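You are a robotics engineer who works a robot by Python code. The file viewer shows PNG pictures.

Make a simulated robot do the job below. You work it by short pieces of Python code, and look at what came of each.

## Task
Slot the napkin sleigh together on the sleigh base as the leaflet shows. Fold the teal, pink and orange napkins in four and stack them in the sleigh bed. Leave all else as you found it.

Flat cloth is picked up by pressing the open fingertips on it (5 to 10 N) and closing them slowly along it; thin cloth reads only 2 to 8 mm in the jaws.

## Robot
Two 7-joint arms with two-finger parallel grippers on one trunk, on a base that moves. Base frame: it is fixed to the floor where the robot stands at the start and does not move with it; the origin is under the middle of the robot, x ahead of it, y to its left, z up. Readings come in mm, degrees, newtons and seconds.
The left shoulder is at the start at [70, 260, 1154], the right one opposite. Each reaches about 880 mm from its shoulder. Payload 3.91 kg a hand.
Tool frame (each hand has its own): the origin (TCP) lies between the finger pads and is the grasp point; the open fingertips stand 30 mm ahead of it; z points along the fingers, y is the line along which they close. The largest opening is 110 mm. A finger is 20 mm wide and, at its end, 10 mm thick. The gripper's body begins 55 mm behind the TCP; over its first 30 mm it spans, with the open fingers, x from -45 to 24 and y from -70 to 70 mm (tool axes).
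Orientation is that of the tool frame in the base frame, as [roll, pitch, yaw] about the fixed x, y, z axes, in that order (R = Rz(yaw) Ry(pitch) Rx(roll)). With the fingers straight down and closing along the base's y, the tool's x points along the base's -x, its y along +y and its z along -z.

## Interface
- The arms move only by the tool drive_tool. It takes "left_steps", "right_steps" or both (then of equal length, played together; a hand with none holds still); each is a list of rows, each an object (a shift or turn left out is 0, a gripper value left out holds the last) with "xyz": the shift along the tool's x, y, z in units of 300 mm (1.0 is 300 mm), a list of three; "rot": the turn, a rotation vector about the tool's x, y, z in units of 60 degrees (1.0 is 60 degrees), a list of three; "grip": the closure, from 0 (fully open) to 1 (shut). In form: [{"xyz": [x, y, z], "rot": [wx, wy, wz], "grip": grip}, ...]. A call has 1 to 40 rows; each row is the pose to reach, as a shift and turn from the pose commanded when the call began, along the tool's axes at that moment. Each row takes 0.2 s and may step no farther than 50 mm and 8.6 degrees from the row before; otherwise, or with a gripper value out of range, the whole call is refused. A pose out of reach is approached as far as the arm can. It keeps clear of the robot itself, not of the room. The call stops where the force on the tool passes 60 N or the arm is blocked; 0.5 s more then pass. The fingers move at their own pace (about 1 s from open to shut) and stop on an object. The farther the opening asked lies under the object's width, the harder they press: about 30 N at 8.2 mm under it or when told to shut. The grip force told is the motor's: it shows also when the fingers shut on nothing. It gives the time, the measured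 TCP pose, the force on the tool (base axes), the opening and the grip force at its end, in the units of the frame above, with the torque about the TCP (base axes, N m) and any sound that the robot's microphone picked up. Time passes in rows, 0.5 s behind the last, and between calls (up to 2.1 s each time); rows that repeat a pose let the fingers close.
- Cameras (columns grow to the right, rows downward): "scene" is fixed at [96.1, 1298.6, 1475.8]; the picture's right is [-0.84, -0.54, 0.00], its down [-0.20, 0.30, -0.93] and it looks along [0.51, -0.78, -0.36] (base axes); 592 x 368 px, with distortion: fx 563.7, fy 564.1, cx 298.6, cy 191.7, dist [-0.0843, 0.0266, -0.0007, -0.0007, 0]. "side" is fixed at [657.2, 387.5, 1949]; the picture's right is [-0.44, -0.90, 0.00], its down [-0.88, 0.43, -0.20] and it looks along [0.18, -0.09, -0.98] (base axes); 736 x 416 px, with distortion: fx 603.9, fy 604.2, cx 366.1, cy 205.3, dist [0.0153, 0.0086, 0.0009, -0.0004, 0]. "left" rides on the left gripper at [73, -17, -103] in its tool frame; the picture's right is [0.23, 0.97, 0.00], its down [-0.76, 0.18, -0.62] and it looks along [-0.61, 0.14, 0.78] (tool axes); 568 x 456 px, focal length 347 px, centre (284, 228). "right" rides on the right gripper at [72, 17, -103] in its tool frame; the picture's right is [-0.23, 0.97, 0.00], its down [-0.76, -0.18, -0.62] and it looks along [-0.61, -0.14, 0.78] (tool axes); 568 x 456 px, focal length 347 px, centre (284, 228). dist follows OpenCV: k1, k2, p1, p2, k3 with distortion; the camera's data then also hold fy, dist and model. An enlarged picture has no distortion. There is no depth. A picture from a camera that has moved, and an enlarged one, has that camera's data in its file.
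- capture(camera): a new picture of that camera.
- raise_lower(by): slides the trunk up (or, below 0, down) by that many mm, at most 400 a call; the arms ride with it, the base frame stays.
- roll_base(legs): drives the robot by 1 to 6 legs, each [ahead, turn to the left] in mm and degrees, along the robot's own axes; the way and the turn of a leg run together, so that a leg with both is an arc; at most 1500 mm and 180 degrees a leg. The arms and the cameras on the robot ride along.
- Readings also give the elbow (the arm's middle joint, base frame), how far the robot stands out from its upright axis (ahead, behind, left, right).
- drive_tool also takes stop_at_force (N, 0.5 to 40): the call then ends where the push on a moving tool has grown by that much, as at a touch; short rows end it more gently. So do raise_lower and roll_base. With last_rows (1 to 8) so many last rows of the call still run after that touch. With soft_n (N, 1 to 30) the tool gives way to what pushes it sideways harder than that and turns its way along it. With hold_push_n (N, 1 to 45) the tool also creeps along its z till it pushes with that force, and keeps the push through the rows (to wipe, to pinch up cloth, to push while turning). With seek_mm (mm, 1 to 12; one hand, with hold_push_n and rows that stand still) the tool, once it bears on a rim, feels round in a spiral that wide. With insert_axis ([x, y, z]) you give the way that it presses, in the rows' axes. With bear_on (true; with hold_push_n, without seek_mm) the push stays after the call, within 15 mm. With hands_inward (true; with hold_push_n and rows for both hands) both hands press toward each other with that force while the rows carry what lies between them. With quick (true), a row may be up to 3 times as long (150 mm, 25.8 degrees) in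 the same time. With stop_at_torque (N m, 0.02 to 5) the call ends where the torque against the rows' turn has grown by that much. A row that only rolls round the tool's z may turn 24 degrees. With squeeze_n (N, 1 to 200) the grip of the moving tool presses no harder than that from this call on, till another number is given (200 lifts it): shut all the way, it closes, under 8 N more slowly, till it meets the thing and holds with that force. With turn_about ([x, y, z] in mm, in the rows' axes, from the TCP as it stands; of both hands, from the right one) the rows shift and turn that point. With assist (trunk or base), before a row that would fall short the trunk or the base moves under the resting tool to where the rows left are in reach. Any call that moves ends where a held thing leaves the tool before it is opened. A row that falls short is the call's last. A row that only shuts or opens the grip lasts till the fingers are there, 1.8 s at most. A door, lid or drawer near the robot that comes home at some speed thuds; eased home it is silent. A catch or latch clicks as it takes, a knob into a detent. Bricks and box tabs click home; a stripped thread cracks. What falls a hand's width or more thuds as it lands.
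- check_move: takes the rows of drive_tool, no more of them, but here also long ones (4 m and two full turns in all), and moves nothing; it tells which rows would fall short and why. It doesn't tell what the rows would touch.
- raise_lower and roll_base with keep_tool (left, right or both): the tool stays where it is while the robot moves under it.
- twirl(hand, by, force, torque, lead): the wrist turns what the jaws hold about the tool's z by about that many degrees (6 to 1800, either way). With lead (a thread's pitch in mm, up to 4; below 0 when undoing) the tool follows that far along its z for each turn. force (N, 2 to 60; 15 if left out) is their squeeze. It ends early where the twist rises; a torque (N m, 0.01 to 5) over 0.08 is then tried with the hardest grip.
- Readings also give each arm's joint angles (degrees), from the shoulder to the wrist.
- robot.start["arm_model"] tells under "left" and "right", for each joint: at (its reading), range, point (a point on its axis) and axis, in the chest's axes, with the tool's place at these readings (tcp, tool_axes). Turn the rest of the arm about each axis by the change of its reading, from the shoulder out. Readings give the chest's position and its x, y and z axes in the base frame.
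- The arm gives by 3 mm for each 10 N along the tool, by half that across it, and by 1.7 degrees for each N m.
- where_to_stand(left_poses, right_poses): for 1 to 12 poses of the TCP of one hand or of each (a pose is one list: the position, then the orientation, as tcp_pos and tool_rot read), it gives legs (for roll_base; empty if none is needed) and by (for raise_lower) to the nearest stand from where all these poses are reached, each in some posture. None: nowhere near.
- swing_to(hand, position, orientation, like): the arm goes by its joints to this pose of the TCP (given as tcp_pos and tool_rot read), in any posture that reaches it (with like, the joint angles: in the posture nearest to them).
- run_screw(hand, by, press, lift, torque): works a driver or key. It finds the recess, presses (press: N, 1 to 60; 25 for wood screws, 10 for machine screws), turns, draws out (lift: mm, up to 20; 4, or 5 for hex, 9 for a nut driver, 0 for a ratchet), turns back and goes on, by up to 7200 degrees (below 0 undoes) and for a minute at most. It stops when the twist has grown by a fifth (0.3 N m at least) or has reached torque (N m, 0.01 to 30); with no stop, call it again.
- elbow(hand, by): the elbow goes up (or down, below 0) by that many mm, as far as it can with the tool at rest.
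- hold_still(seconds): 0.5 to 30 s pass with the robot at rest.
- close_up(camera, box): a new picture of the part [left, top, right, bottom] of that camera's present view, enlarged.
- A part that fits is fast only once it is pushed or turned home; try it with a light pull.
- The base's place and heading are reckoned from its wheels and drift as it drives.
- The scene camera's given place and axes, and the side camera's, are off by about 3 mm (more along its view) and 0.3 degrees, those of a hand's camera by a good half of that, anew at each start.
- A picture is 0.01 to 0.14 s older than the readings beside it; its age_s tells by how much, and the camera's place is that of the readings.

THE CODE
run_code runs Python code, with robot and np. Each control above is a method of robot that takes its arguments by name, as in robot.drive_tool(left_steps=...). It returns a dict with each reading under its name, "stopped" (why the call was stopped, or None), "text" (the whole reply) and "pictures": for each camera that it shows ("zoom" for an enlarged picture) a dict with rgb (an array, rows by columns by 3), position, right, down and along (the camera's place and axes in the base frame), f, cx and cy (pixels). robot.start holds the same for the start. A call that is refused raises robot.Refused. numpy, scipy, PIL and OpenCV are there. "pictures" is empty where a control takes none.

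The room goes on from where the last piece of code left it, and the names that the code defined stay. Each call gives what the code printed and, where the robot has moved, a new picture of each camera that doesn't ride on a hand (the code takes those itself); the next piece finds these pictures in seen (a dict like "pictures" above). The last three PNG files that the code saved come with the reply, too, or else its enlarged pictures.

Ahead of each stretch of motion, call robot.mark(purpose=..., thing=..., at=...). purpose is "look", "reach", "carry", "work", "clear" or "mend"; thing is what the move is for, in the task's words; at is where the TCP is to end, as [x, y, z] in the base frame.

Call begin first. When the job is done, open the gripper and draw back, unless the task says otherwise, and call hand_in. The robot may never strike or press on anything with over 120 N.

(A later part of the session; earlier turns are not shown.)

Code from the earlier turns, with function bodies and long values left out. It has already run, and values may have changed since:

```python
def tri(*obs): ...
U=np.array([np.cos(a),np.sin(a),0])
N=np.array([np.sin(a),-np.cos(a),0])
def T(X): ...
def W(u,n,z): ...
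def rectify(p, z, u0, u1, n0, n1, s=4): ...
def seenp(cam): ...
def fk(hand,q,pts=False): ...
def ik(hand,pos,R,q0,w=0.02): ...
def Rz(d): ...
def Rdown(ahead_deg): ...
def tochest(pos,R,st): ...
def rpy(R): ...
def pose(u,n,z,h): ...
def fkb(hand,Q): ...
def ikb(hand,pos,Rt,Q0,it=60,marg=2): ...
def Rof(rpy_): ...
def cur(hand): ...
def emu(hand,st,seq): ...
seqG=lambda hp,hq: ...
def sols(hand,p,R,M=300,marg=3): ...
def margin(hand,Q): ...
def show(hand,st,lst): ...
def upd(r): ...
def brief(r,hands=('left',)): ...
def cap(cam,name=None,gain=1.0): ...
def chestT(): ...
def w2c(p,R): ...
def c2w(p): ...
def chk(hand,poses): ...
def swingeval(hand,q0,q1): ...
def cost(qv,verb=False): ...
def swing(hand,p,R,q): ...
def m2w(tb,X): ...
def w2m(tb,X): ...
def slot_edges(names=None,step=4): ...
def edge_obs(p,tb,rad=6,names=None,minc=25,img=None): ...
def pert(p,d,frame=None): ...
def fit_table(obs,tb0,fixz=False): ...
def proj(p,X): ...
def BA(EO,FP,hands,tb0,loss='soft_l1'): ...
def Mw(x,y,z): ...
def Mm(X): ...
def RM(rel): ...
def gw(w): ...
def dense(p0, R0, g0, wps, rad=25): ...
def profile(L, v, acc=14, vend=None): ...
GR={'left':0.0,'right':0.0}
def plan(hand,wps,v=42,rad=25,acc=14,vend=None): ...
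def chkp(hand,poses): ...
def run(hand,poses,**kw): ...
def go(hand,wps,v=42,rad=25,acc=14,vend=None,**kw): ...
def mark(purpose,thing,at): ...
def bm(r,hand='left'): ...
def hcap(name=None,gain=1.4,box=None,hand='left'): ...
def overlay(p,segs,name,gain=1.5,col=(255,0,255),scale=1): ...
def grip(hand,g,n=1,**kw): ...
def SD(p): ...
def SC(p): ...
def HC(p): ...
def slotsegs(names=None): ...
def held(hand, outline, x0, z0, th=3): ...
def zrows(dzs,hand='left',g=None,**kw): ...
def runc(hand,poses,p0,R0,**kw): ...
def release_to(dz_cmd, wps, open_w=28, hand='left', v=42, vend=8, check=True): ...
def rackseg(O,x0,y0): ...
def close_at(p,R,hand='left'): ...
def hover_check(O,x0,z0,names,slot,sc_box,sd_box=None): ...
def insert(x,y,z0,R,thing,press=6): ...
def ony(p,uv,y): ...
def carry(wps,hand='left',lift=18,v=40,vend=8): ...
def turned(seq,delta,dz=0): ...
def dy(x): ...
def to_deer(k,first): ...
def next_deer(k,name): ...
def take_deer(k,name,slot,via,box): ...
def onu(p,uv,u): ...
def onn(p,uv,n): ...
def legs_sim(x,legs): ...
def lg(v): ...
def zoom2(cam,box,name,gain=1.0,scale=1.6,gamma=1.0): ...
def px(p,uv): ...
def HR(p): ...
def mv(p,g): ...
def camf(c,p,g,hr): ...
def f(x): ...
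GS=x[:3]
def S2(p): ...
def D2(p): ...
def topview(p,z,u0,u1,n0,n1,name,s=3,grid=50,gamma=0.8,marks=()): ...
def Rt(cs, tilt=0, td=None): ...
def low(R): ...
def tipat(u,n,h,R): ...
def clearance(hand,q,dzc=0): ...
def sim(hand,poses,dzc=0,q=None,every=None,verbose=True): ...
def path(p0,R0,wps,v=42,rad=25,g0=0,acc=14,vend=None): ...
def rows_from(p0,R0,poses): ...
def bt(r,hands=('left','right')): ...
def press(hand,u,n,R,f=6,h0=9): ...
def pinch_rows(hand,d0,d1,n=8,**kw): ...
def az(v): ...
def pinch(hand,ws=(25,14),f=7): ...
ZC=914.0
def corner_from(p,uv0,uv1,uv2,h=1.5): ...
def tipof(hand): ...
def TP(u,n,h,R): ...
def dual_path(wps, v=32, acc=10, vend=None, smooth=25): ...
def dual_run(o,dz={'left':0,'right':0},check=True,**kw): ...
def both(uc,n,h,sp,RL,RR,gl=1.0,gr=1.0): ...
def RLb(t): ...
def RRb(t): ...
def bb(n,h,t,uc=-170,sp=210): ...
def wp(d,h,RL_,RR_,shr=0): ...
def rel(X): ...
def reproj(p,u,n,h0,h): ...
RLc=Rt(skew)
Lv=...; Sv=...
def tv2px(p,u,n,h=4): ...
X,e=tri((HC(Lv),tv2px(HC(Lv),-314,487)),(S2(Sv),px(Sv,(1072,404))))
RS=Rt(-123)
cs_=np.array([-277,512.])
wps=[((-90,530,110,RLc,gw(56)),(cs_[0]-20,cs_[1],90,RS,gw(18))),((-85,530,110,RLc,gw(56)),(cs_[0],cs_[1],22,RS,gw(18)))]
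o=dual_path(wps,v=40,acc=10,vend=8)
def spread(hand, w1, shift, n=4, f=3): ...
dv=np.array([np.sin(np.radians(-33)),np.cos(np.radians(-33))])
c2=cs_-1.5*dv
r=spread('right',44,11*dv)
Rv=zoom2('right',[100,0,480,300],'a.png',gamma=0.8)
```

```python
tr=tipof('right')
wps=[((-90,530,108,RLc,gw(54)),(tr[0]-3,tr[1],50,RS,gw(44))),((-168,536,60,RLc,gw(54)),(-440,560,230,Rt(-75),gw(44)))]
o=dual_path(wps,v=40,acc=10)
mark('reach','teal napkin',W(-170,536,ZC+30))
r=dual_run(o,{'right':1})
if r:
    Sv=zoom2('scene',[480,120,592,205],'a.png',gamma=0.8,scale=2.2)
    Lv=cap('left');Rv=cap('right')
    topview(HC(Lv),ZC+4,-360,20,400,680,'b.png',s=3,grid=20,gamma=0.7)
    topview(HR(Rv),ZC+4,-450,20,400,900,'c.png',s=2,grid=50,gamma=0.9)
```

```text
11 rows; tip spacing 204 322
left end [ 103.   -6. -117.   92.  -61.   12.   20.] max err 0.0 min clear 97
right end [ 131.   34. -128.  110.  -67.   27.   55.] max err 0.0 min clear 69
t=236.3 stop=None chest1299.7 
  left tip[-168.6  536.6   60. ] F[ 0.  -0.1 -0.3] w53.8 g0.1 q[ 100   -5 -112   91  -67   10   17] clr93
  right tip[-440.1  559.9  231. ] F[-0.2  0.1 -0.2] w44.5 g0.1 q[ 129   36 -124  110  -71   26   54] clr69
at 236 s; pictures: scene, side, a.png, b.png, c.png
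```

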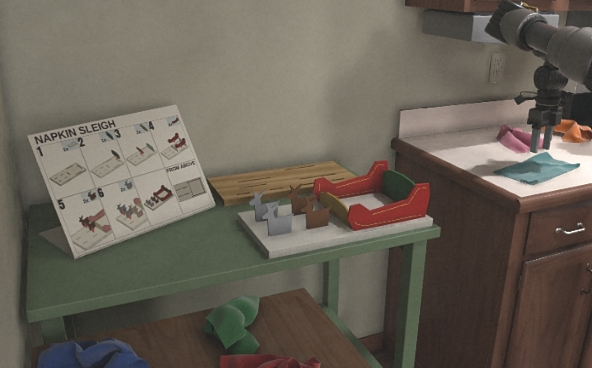

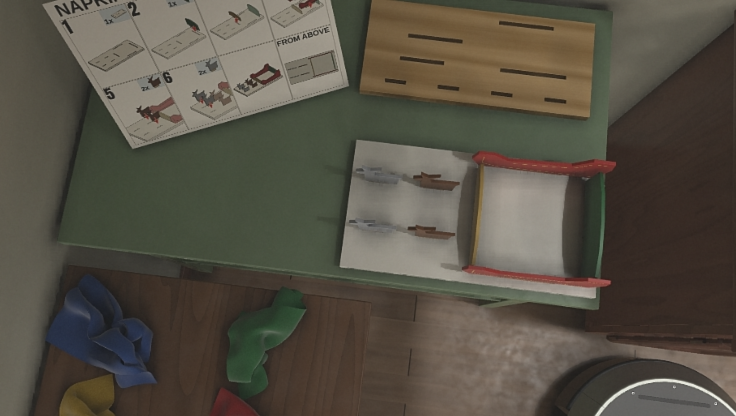

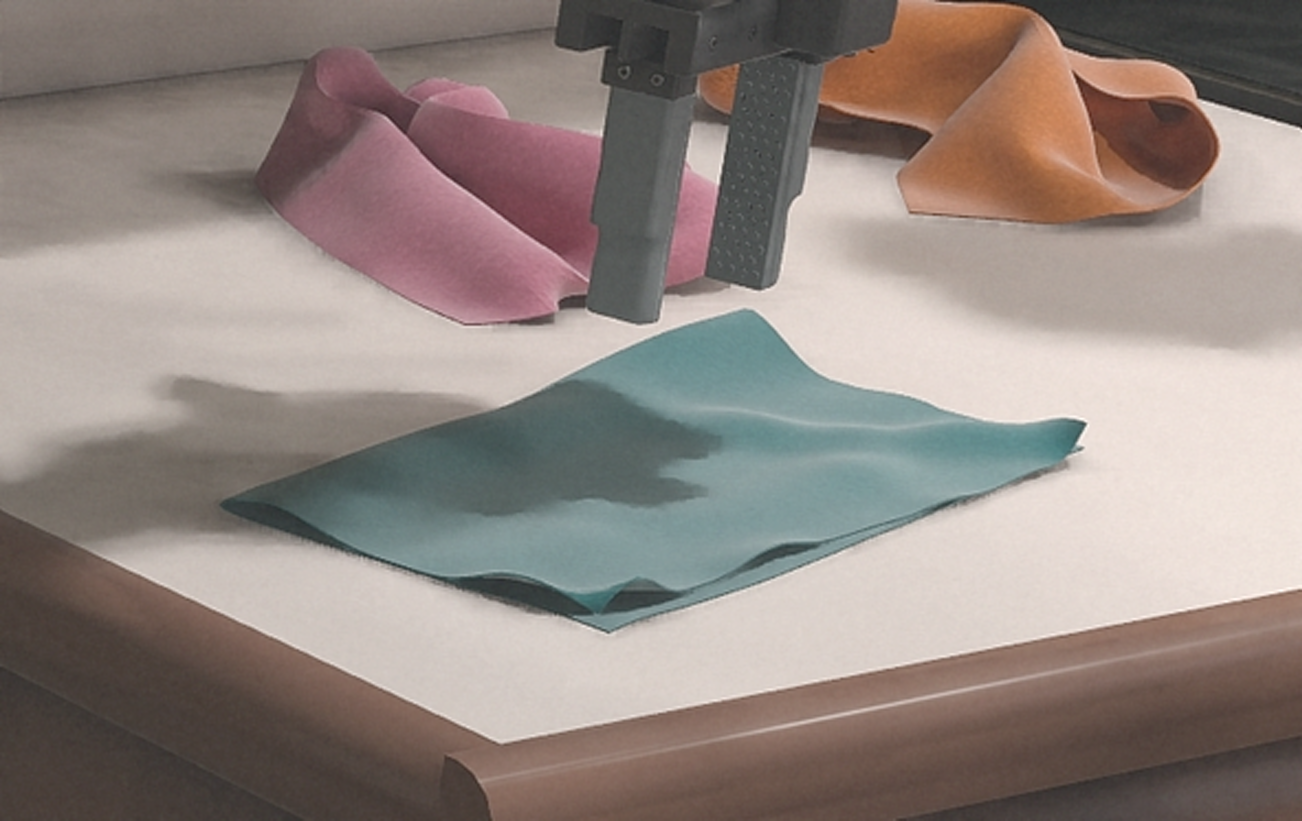

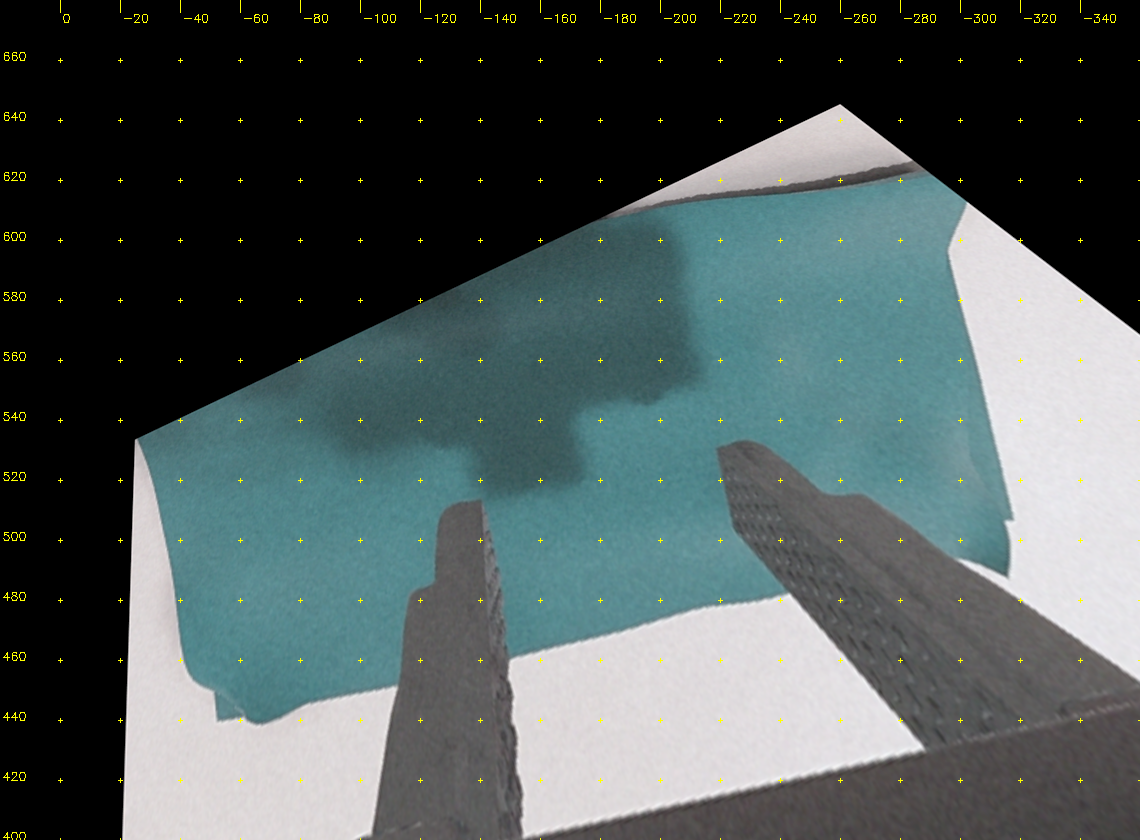

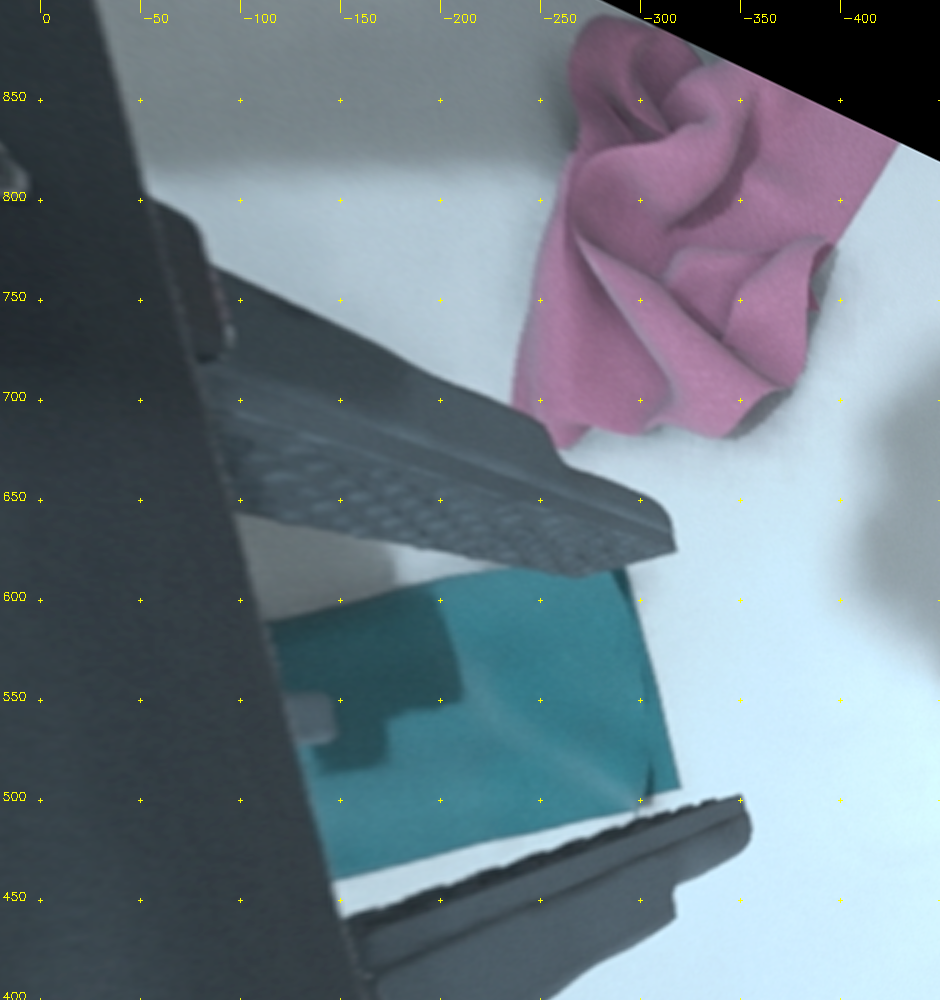

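```python
RLc=Rt(12.5)
p0,R0=cur('left')
ps=path(p0,R0,[(TP(-168.5,533,14,RLc),RLc)],v=20,acc=8,g0=GR['left'])
ps+=[(TP(-168.5,533,h,RLc),RLc,GR['left']) for h in (10,6,2,-2,-5)]
r=run('left',ps,stop_at_force=4);bt(r,['left'])
r=pinch('left',ws=(48,42,36,30,24,19,14),f=8)
Lv=zoom2('left',[60,0,520,300],'a.png',gamma=0.8)
Sv=zoom2('scene',[480,120,592,205],'b.png',gamma=0.8,scale=2.2)
Rv=zoom2('right',[170,120,400,280],'c.png',gamma=0.9)
```

```text
t=239.7 stop=stopped in row 10 (left hand): the force on the tool changed by as much as was asked; the commanded pose now lies on the row's line, as far along as the tool got chest1299.6 {'stopped in row 10 (left hand)': "the force on the tool changed by as much as was asked; the commanded pose now lies on the row's line, as far along as the tool got"}
  left tip[-168.8  533.     1.7] F[-0.3 -0.4  0.9] w53.8 g0.1 q[  94   -6 -115   88  -64    4   16] clr103
t=242.0 stop=None chest1299.7 
  left tip[-168.5  533.1    1.4] F[ 0.3 -0.1  7.1] w1.9 g29.9 q[  94   -6 -115   88  -65    4   16] clr104
at 242 s; pictures: scene, side, a.png, b.png, c.png
```

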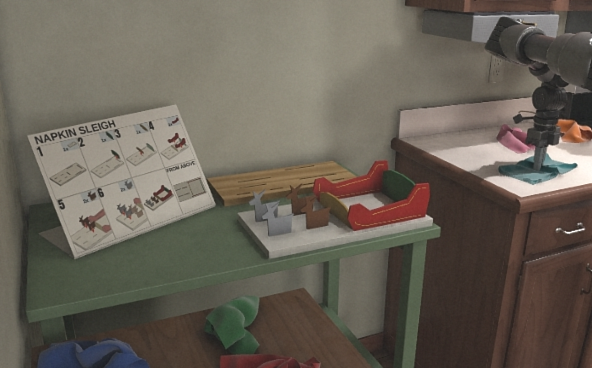

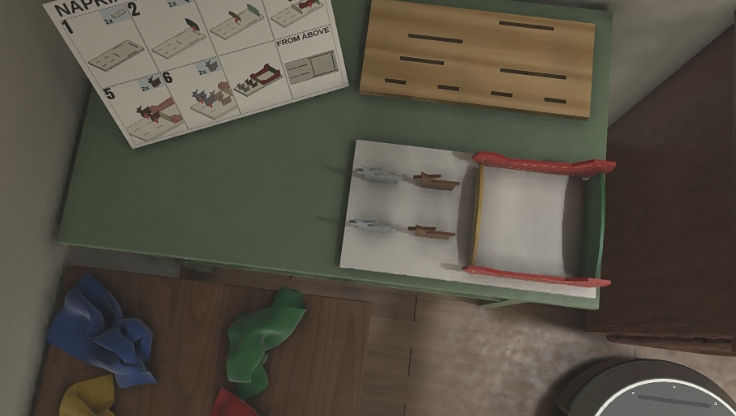

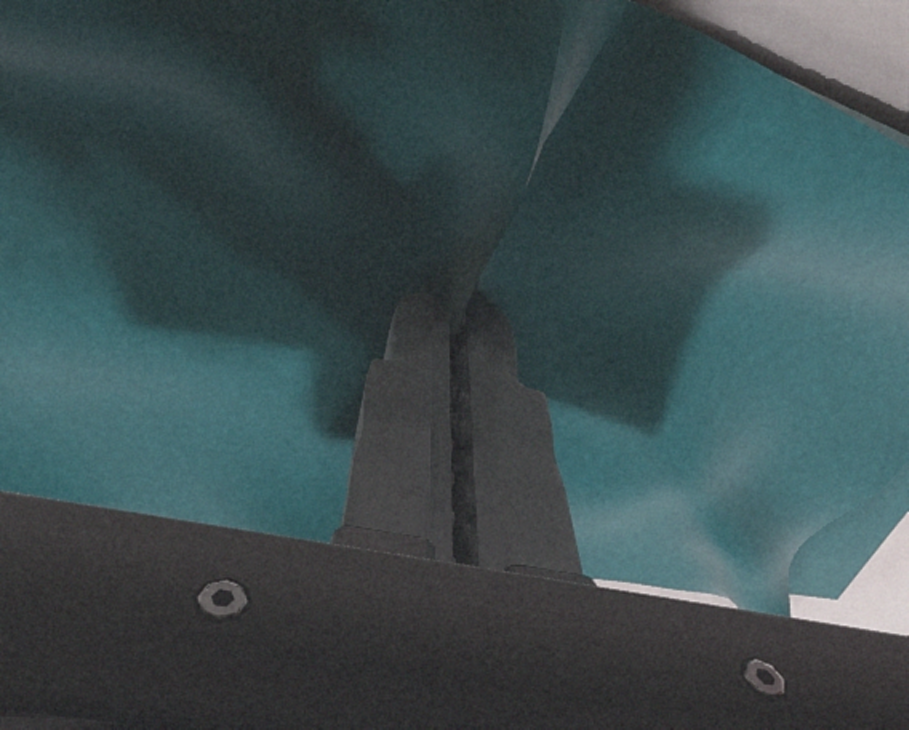

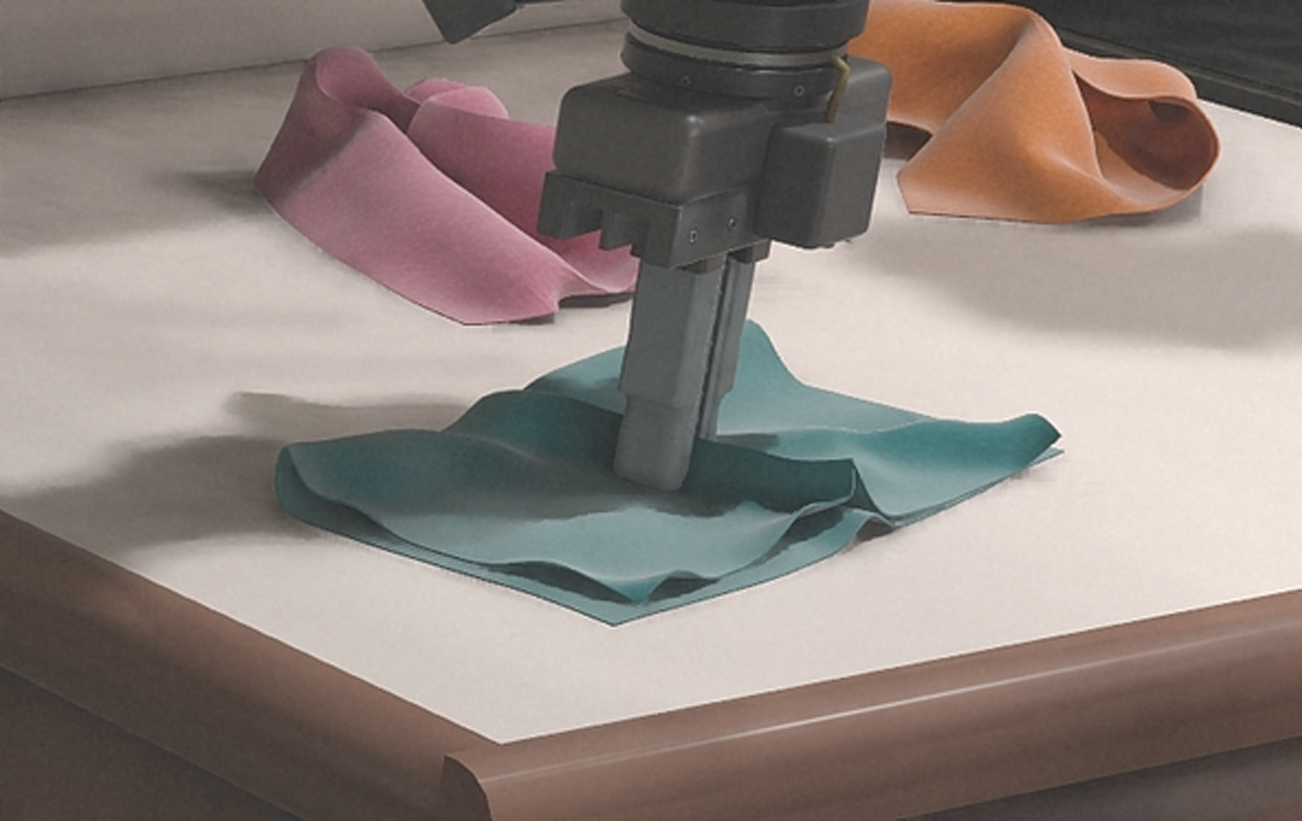

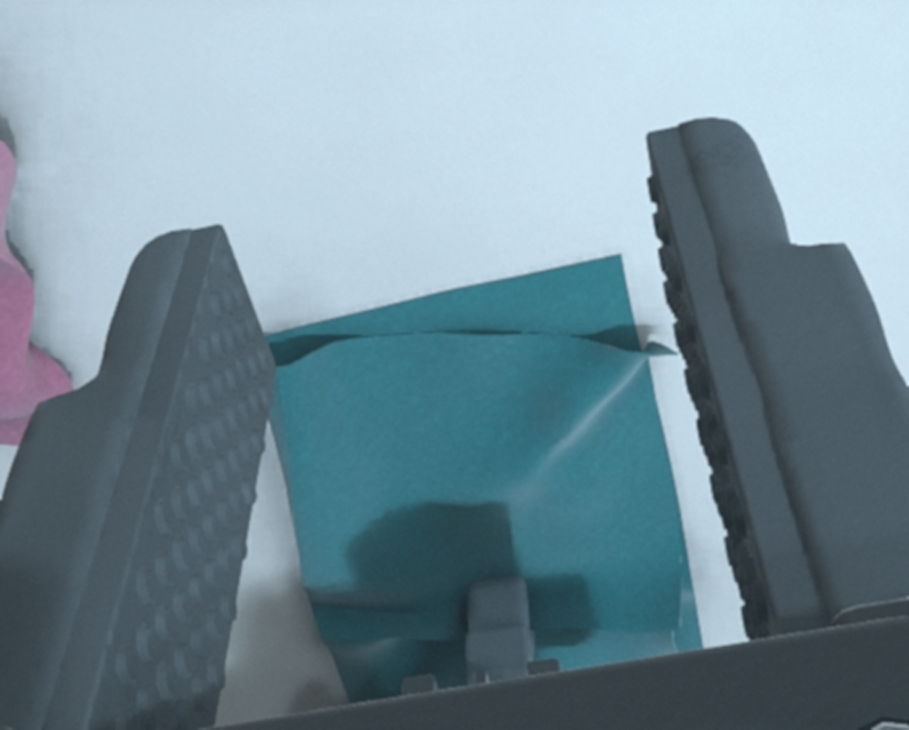

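```python
mark('mend','teal napkin',TP(-35,528,4,Rt(1)))
p0,R0=cur('left')
ps=path(p0,R0,[(TP(-166,533,5,RLc),RLc,1.0),(TP(-32,526,5,Rt(1)),Rt(1),1.0)],v=14,acc=5,rad=3,g0=1.0)
r=runc('left',ps,p0-[0,0,2],R0);bt(r,['left'])
Lv=cap('left');topview(HC(Lv),ZC+4,-220,140,400,680,'a.png',s=3,grid=20,gamma=0.7)
Sv=zoom2('scene',[440,125,570,215],'b.png',gamma=0.8,scale=2.2)
```

```text
t=244.9 stop=None chest1300.0 
  left tip[-31.7 525.8   3.6] F[-0.1 -0.3 -0.3] w1.9 g30.0 q[  96   13 -119  106  -62   -1    1] clr101
at 245 s; pictures: scene, side, a.png, b.png
```

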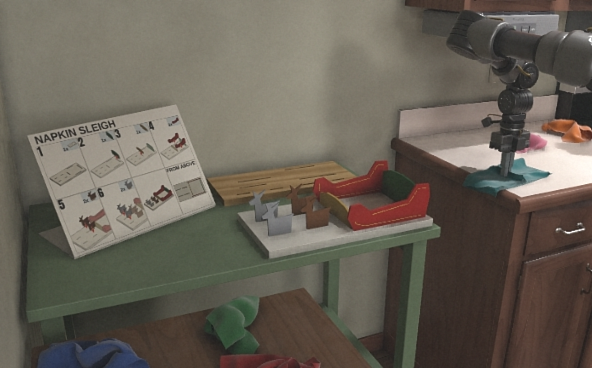

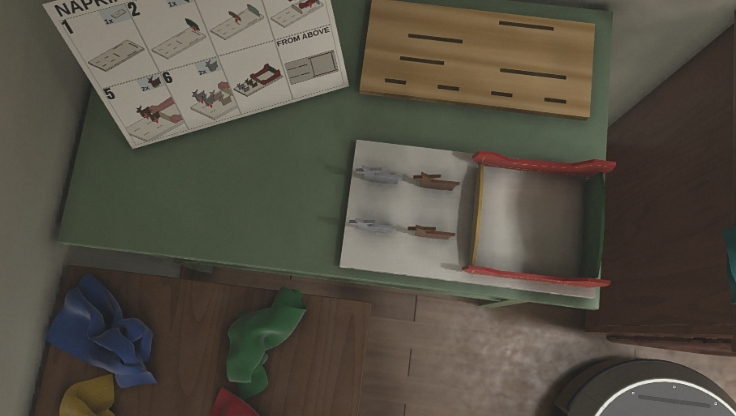

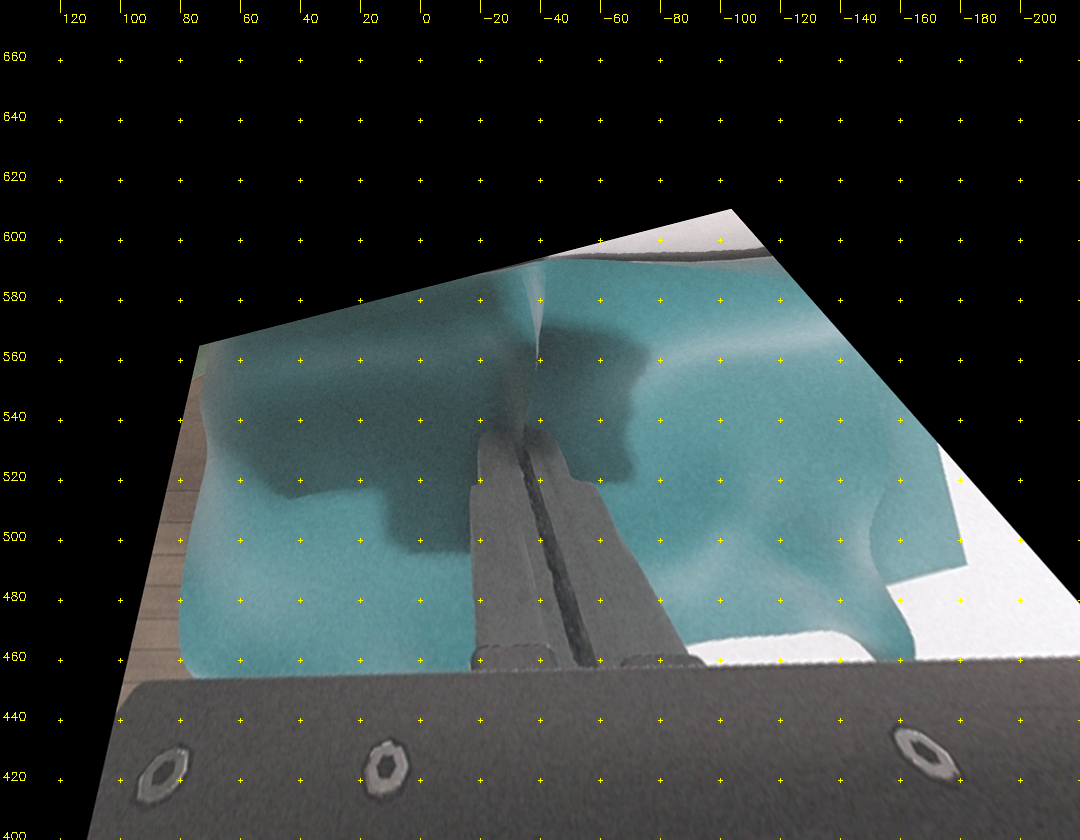

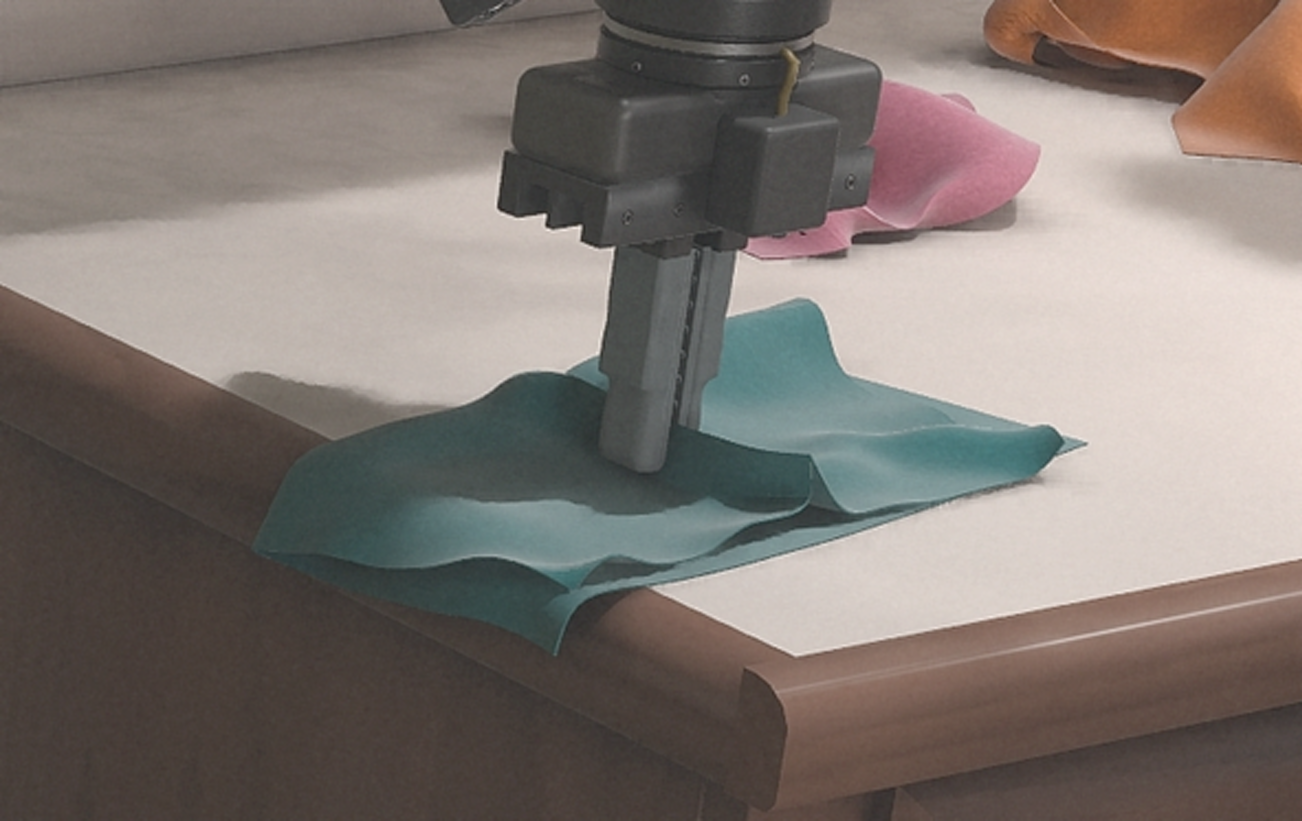

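```python
R9=Rt(10)
p0,R0=cur('left')
ps=path(p0,R0,[(TP(-33,527,4,R9),R9,1.0)],v=20,acc=12,g0=1.0)
ps+=[(TP(-33,527,h,R9),R9,1.0) for h in (1,-2,-4)]
r=run('left',ps,stop_at_force=3);bt(r,['left'])
r=spread('left',54,(0,0),n=4,f=3)
Lv=cap('left');topview(HC(Lv),ZC+4,-220,140,400,680,'a.png',s=3,grid=20,gamma=0.7)
Sv=zoom2('scene',[440,125,570,215],'b.png',gamma=0.8,scale=2.2)
zoom2('side',[660,200,736,330],'c.png',gamma=0.6)
```

```text
t=246.9 stop=stopped in row 7 (left hand): the force on the tool changed by as much as was asked; the commanded pose now lies on the row's line, as far along as the tool got chest1299.9 {'stopped in row 7 (left hand)': "the force on the tool changed by as much as was asked; the commanded pose now lies on the row's line, as far along as the tool got"}
  left tip[-32.8 527.5   1.6] F[-0.1 -0.3  1. ] w1.9 g29.9 q[  96   14 -118  105  -63   -1    9] clr99
t=249.3 stop=None chest1300.0 
  left tip[-32.6 526.9   1.5] F[ 0.1 -0.   2.5] w53.8 g0.1 q[  95   14 -118  105  -63   -2   10] clr101
at 249 s; pictures: scene, side, a.png, b.png, c.png
```

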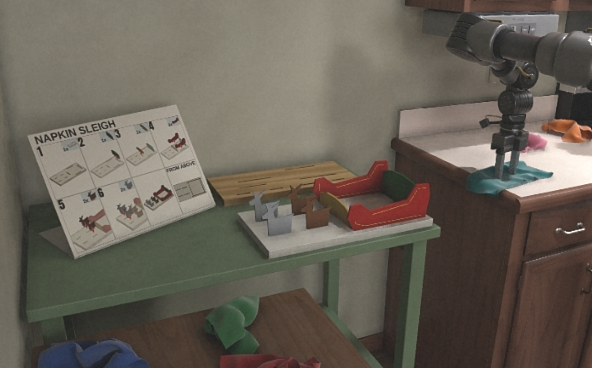

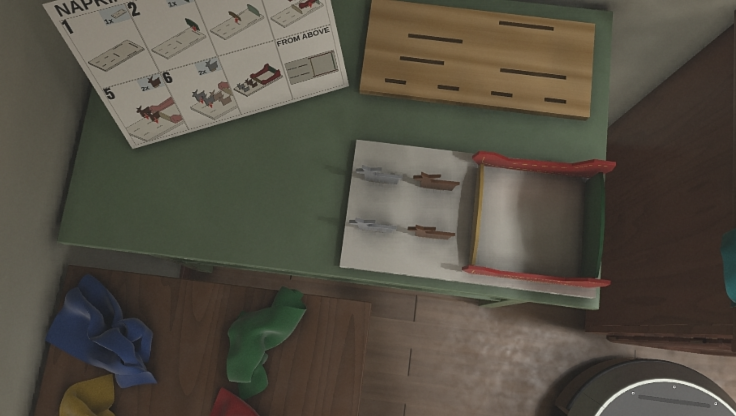

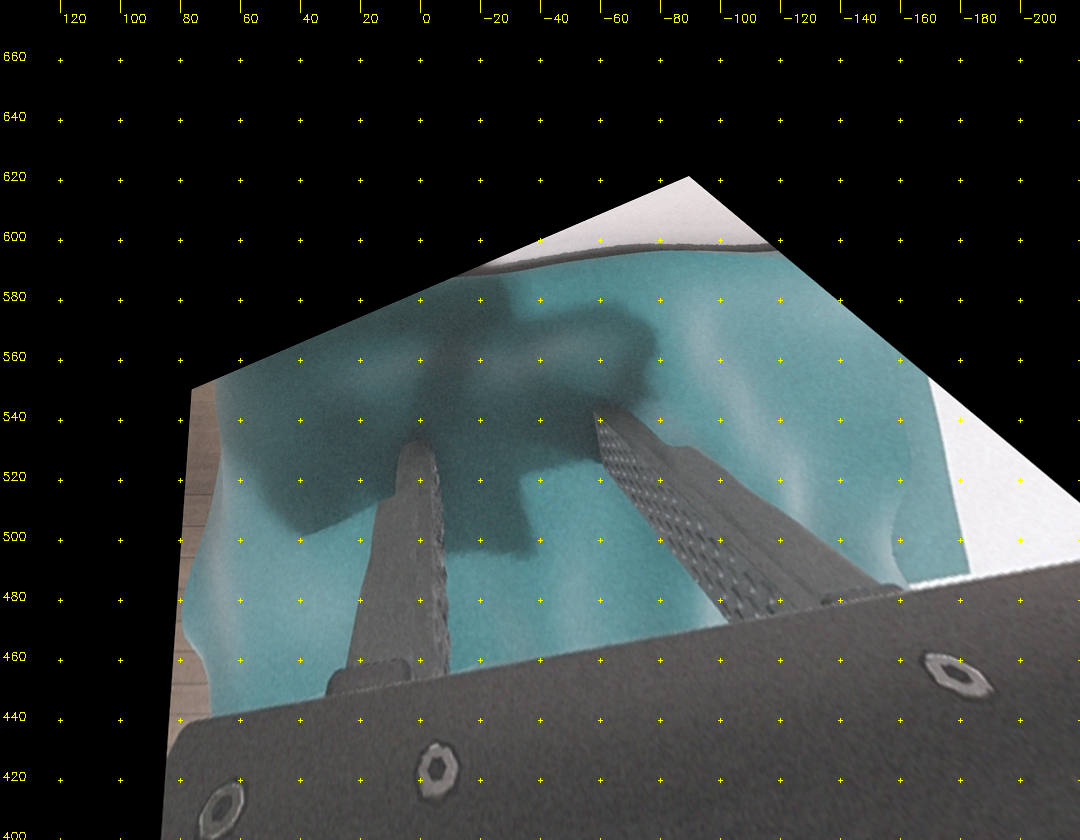

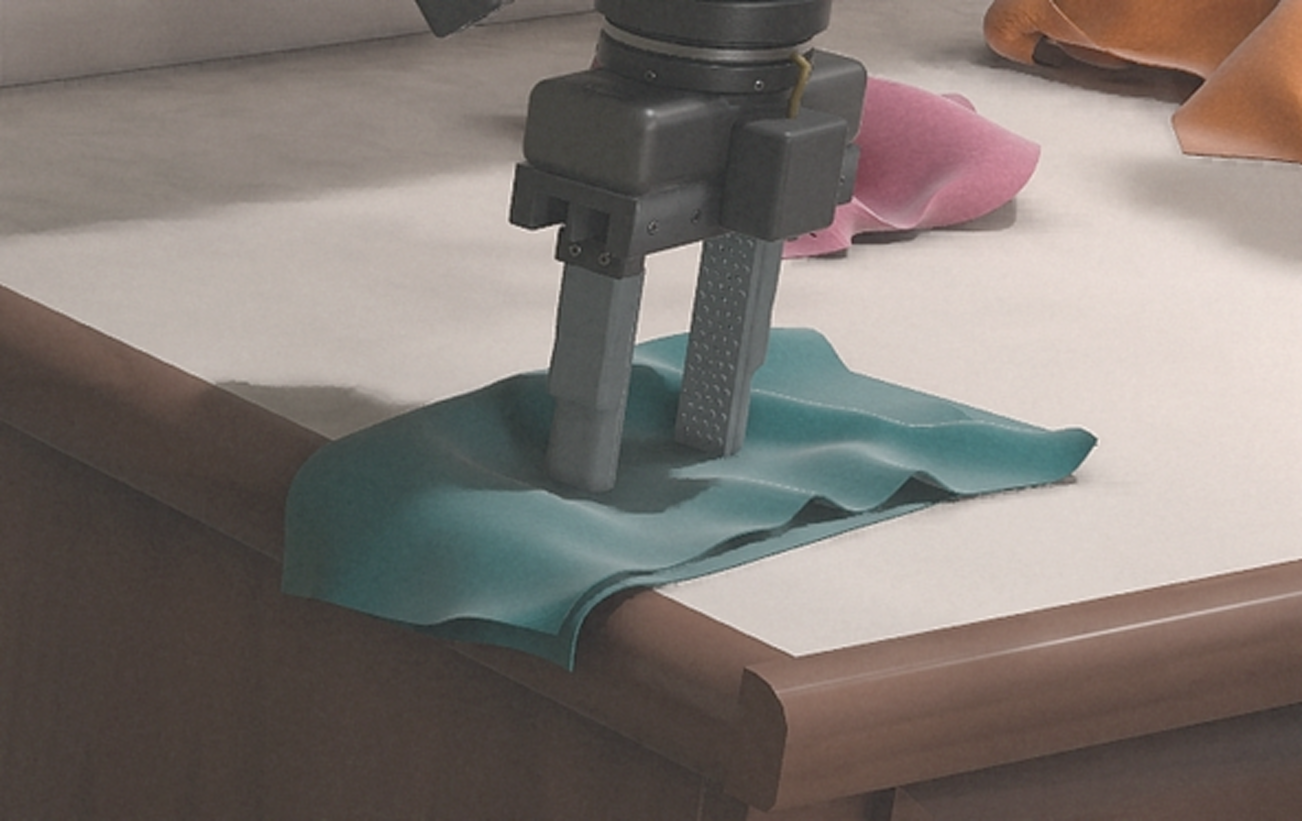

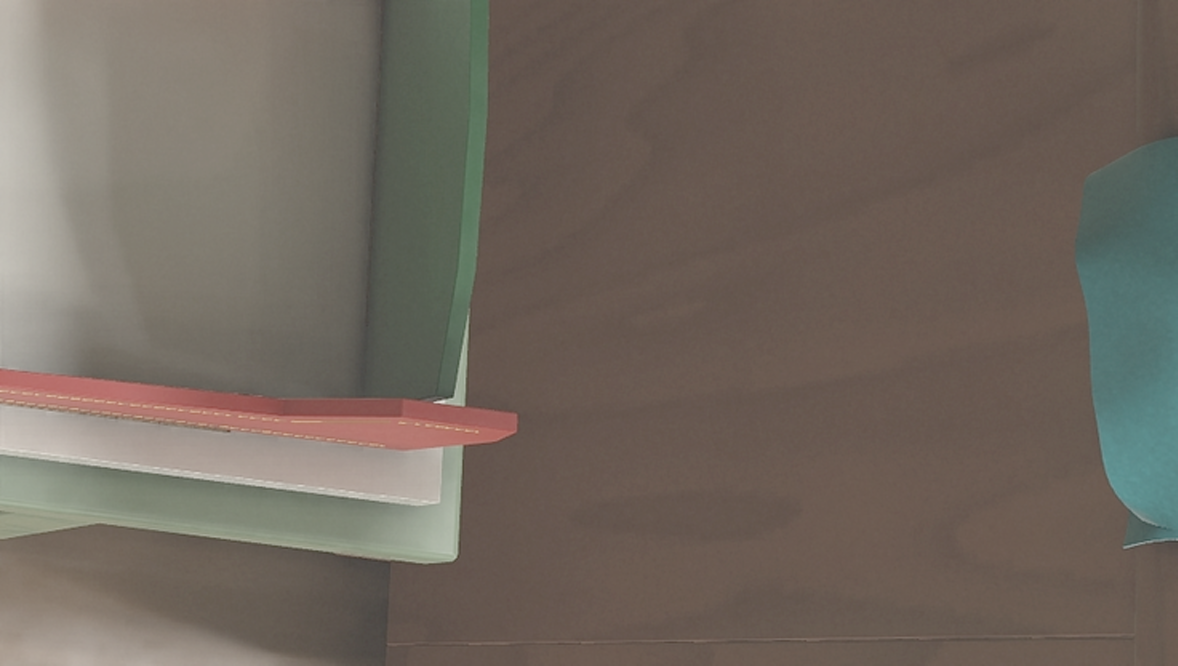

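```python
R9=Rt(11);p0,R0=cur('left')
ps=path(p0,R0,[(TP(-36,527,32,R9),R9,gw(50)),(TP(-135,531,32,R9),R9,gw(46)),(TP(-141,531,20,R9),R9,gw(46))],v=30,acc=10,rad=12,g0=GR['left'])
mark('reach','teal napkin',TP(-141,531,2,R9))
r=runc('left',ps,p0-[0,0,1],R0);bt(r,['left'])
def fingers(hand,w):
    p,R=cur(hand);return [T(p+R@np.array([x,y,30.]))[:2] for x in (-10,10) for y in (-w/2,w/2,-w/2-10,w/2+10)]
Lv=zoom2('left',[200,0,568,290],'a.png',gamma=0.7);topview(HC(Lv),ZC+2,-220,-80,460,620,'b.png',s=6,grid=10,gamma=0.7,marks=fingers('left',46))
Rv=cap('right');Rz2=zoom2('right',[170,120,400,280],'c.png',gamma=0.9)
```

```text
t=251.4 stop=None chest1301.1 
  left tip[-141.   531.3   19.8] F[-0.1 -0.1 -0.3] w46.2 g0.1 q[  96   -2 -114   94  -65    4   15] clr98
at 251 s; pictures: scene, side, a.png, b.png, c.png
```

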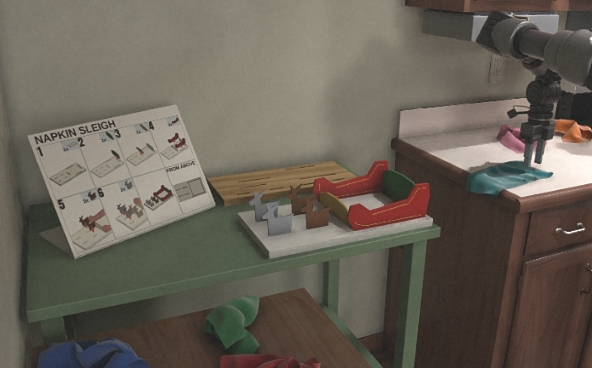

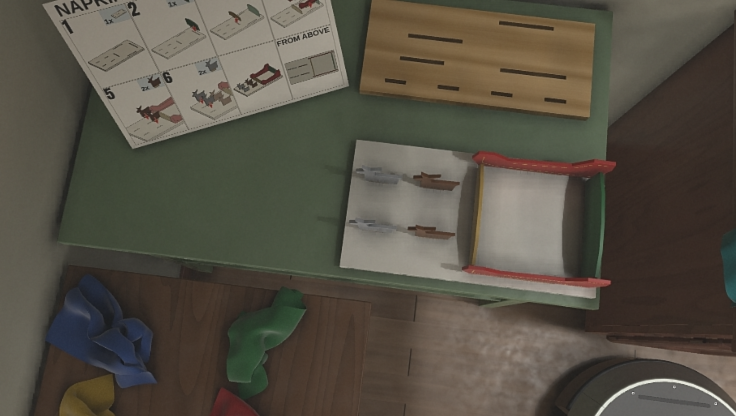

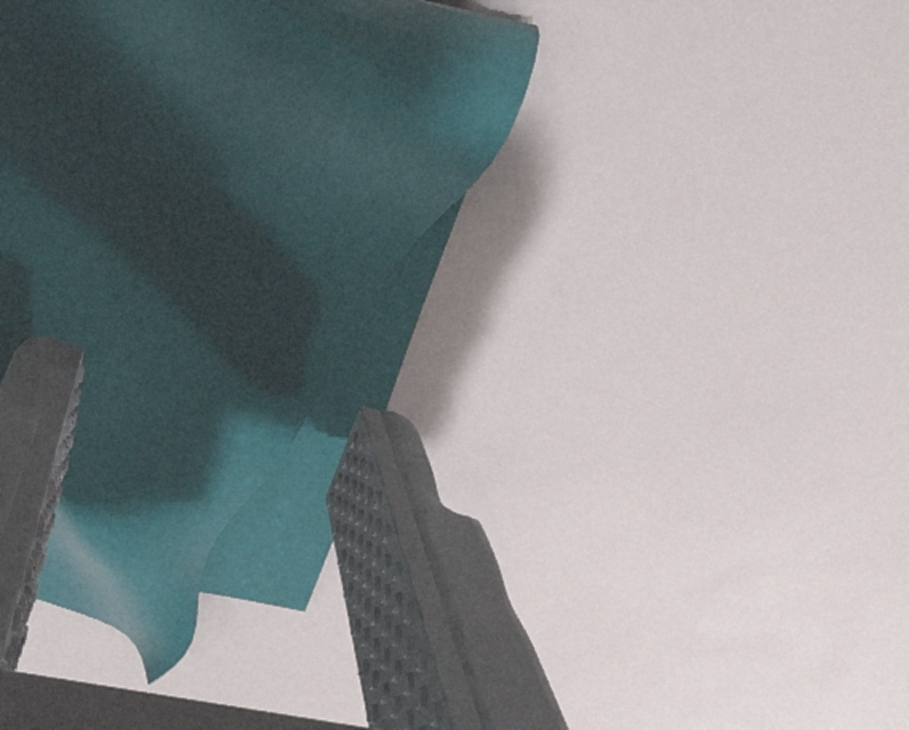

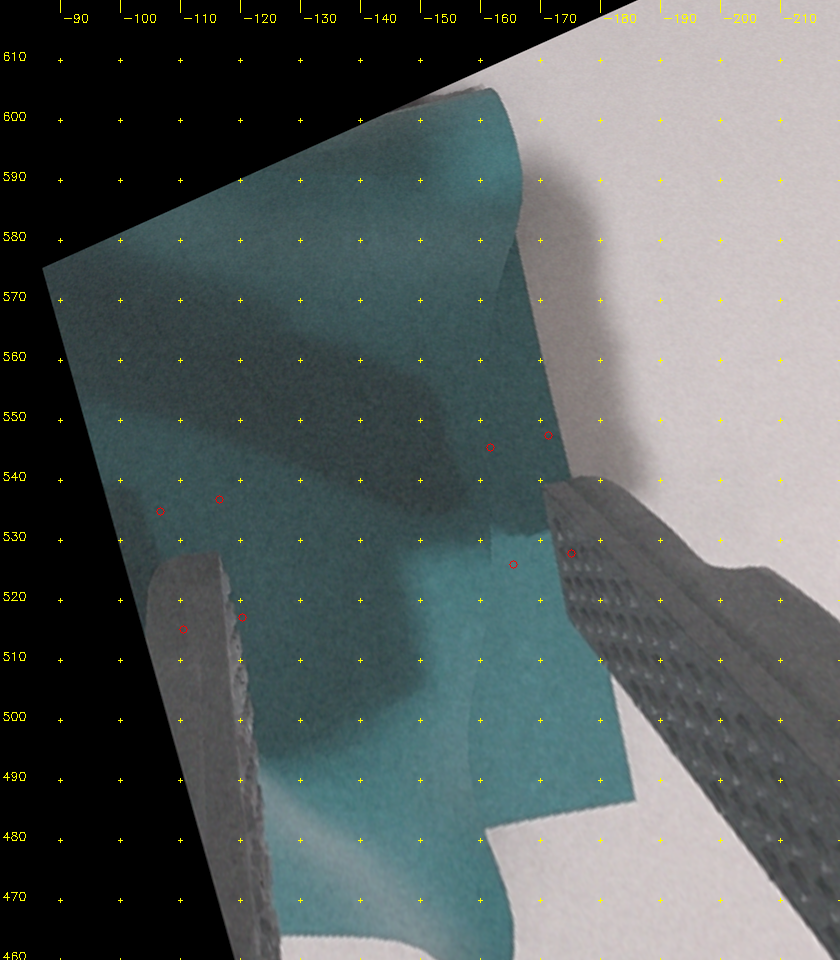

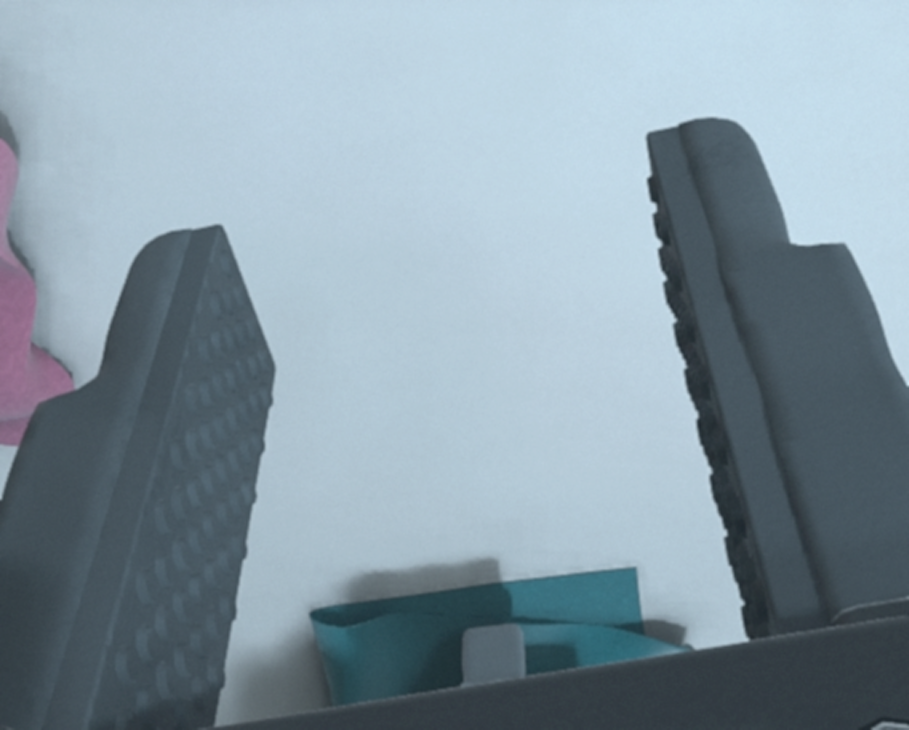

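```python
import inspect
print(tipof('left'), tipof('right'), GR)
print(GS)
```

```text
[-141.02  531.26   19.8 ] [-439.87  559.89  230.9 ] {'left': 0.5818181818181818, 'right': 0.6}
[  2.72 -17.65   1.06]
at 251 s; pictures: none, as the robot has not moved
```

```python
pl=cap('left','l.png'); pr=cap('right','r.png'); pd=cap('side','d.png')
```

```text
at 251 s; pictures: l.png, r.png, d.png
```

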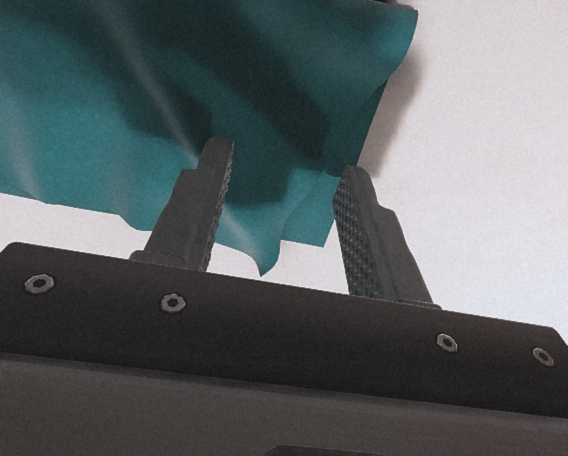

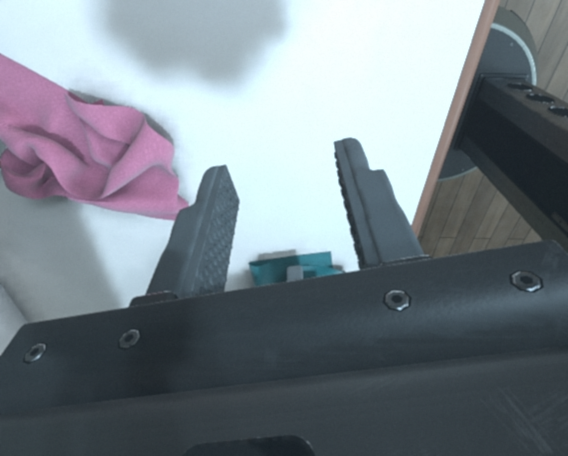

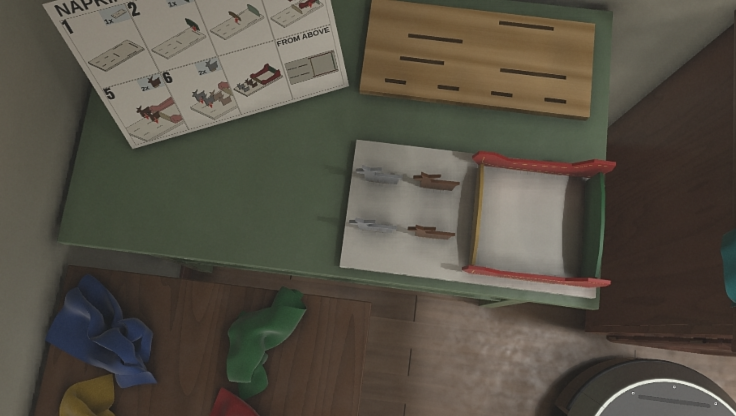

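```python
ps_=cap('scene','s.png')
z=zoom2('scene',[480,120,592,205],'z.png',gamma=0.8)
pl=cap('left')
topview(HC(pl),ZC+2,-230,-50,430,640,'t.png',s=4,grid=20,gamma=0.6,marks=fingers('left',46))
print(np.round(fingers('left',46),1))
```

```text
[[-120.4  517. ]
 [-165.5  525.8]
 [-110.6  515.1]
 [-175.3  527.8]
 [-116.5  536.7]
 [-161.7  545.5]
 [-106.7  534.8]
 [-171.5  547.4]]
at 251 s; pictures: s.png, z.png, t.png
```

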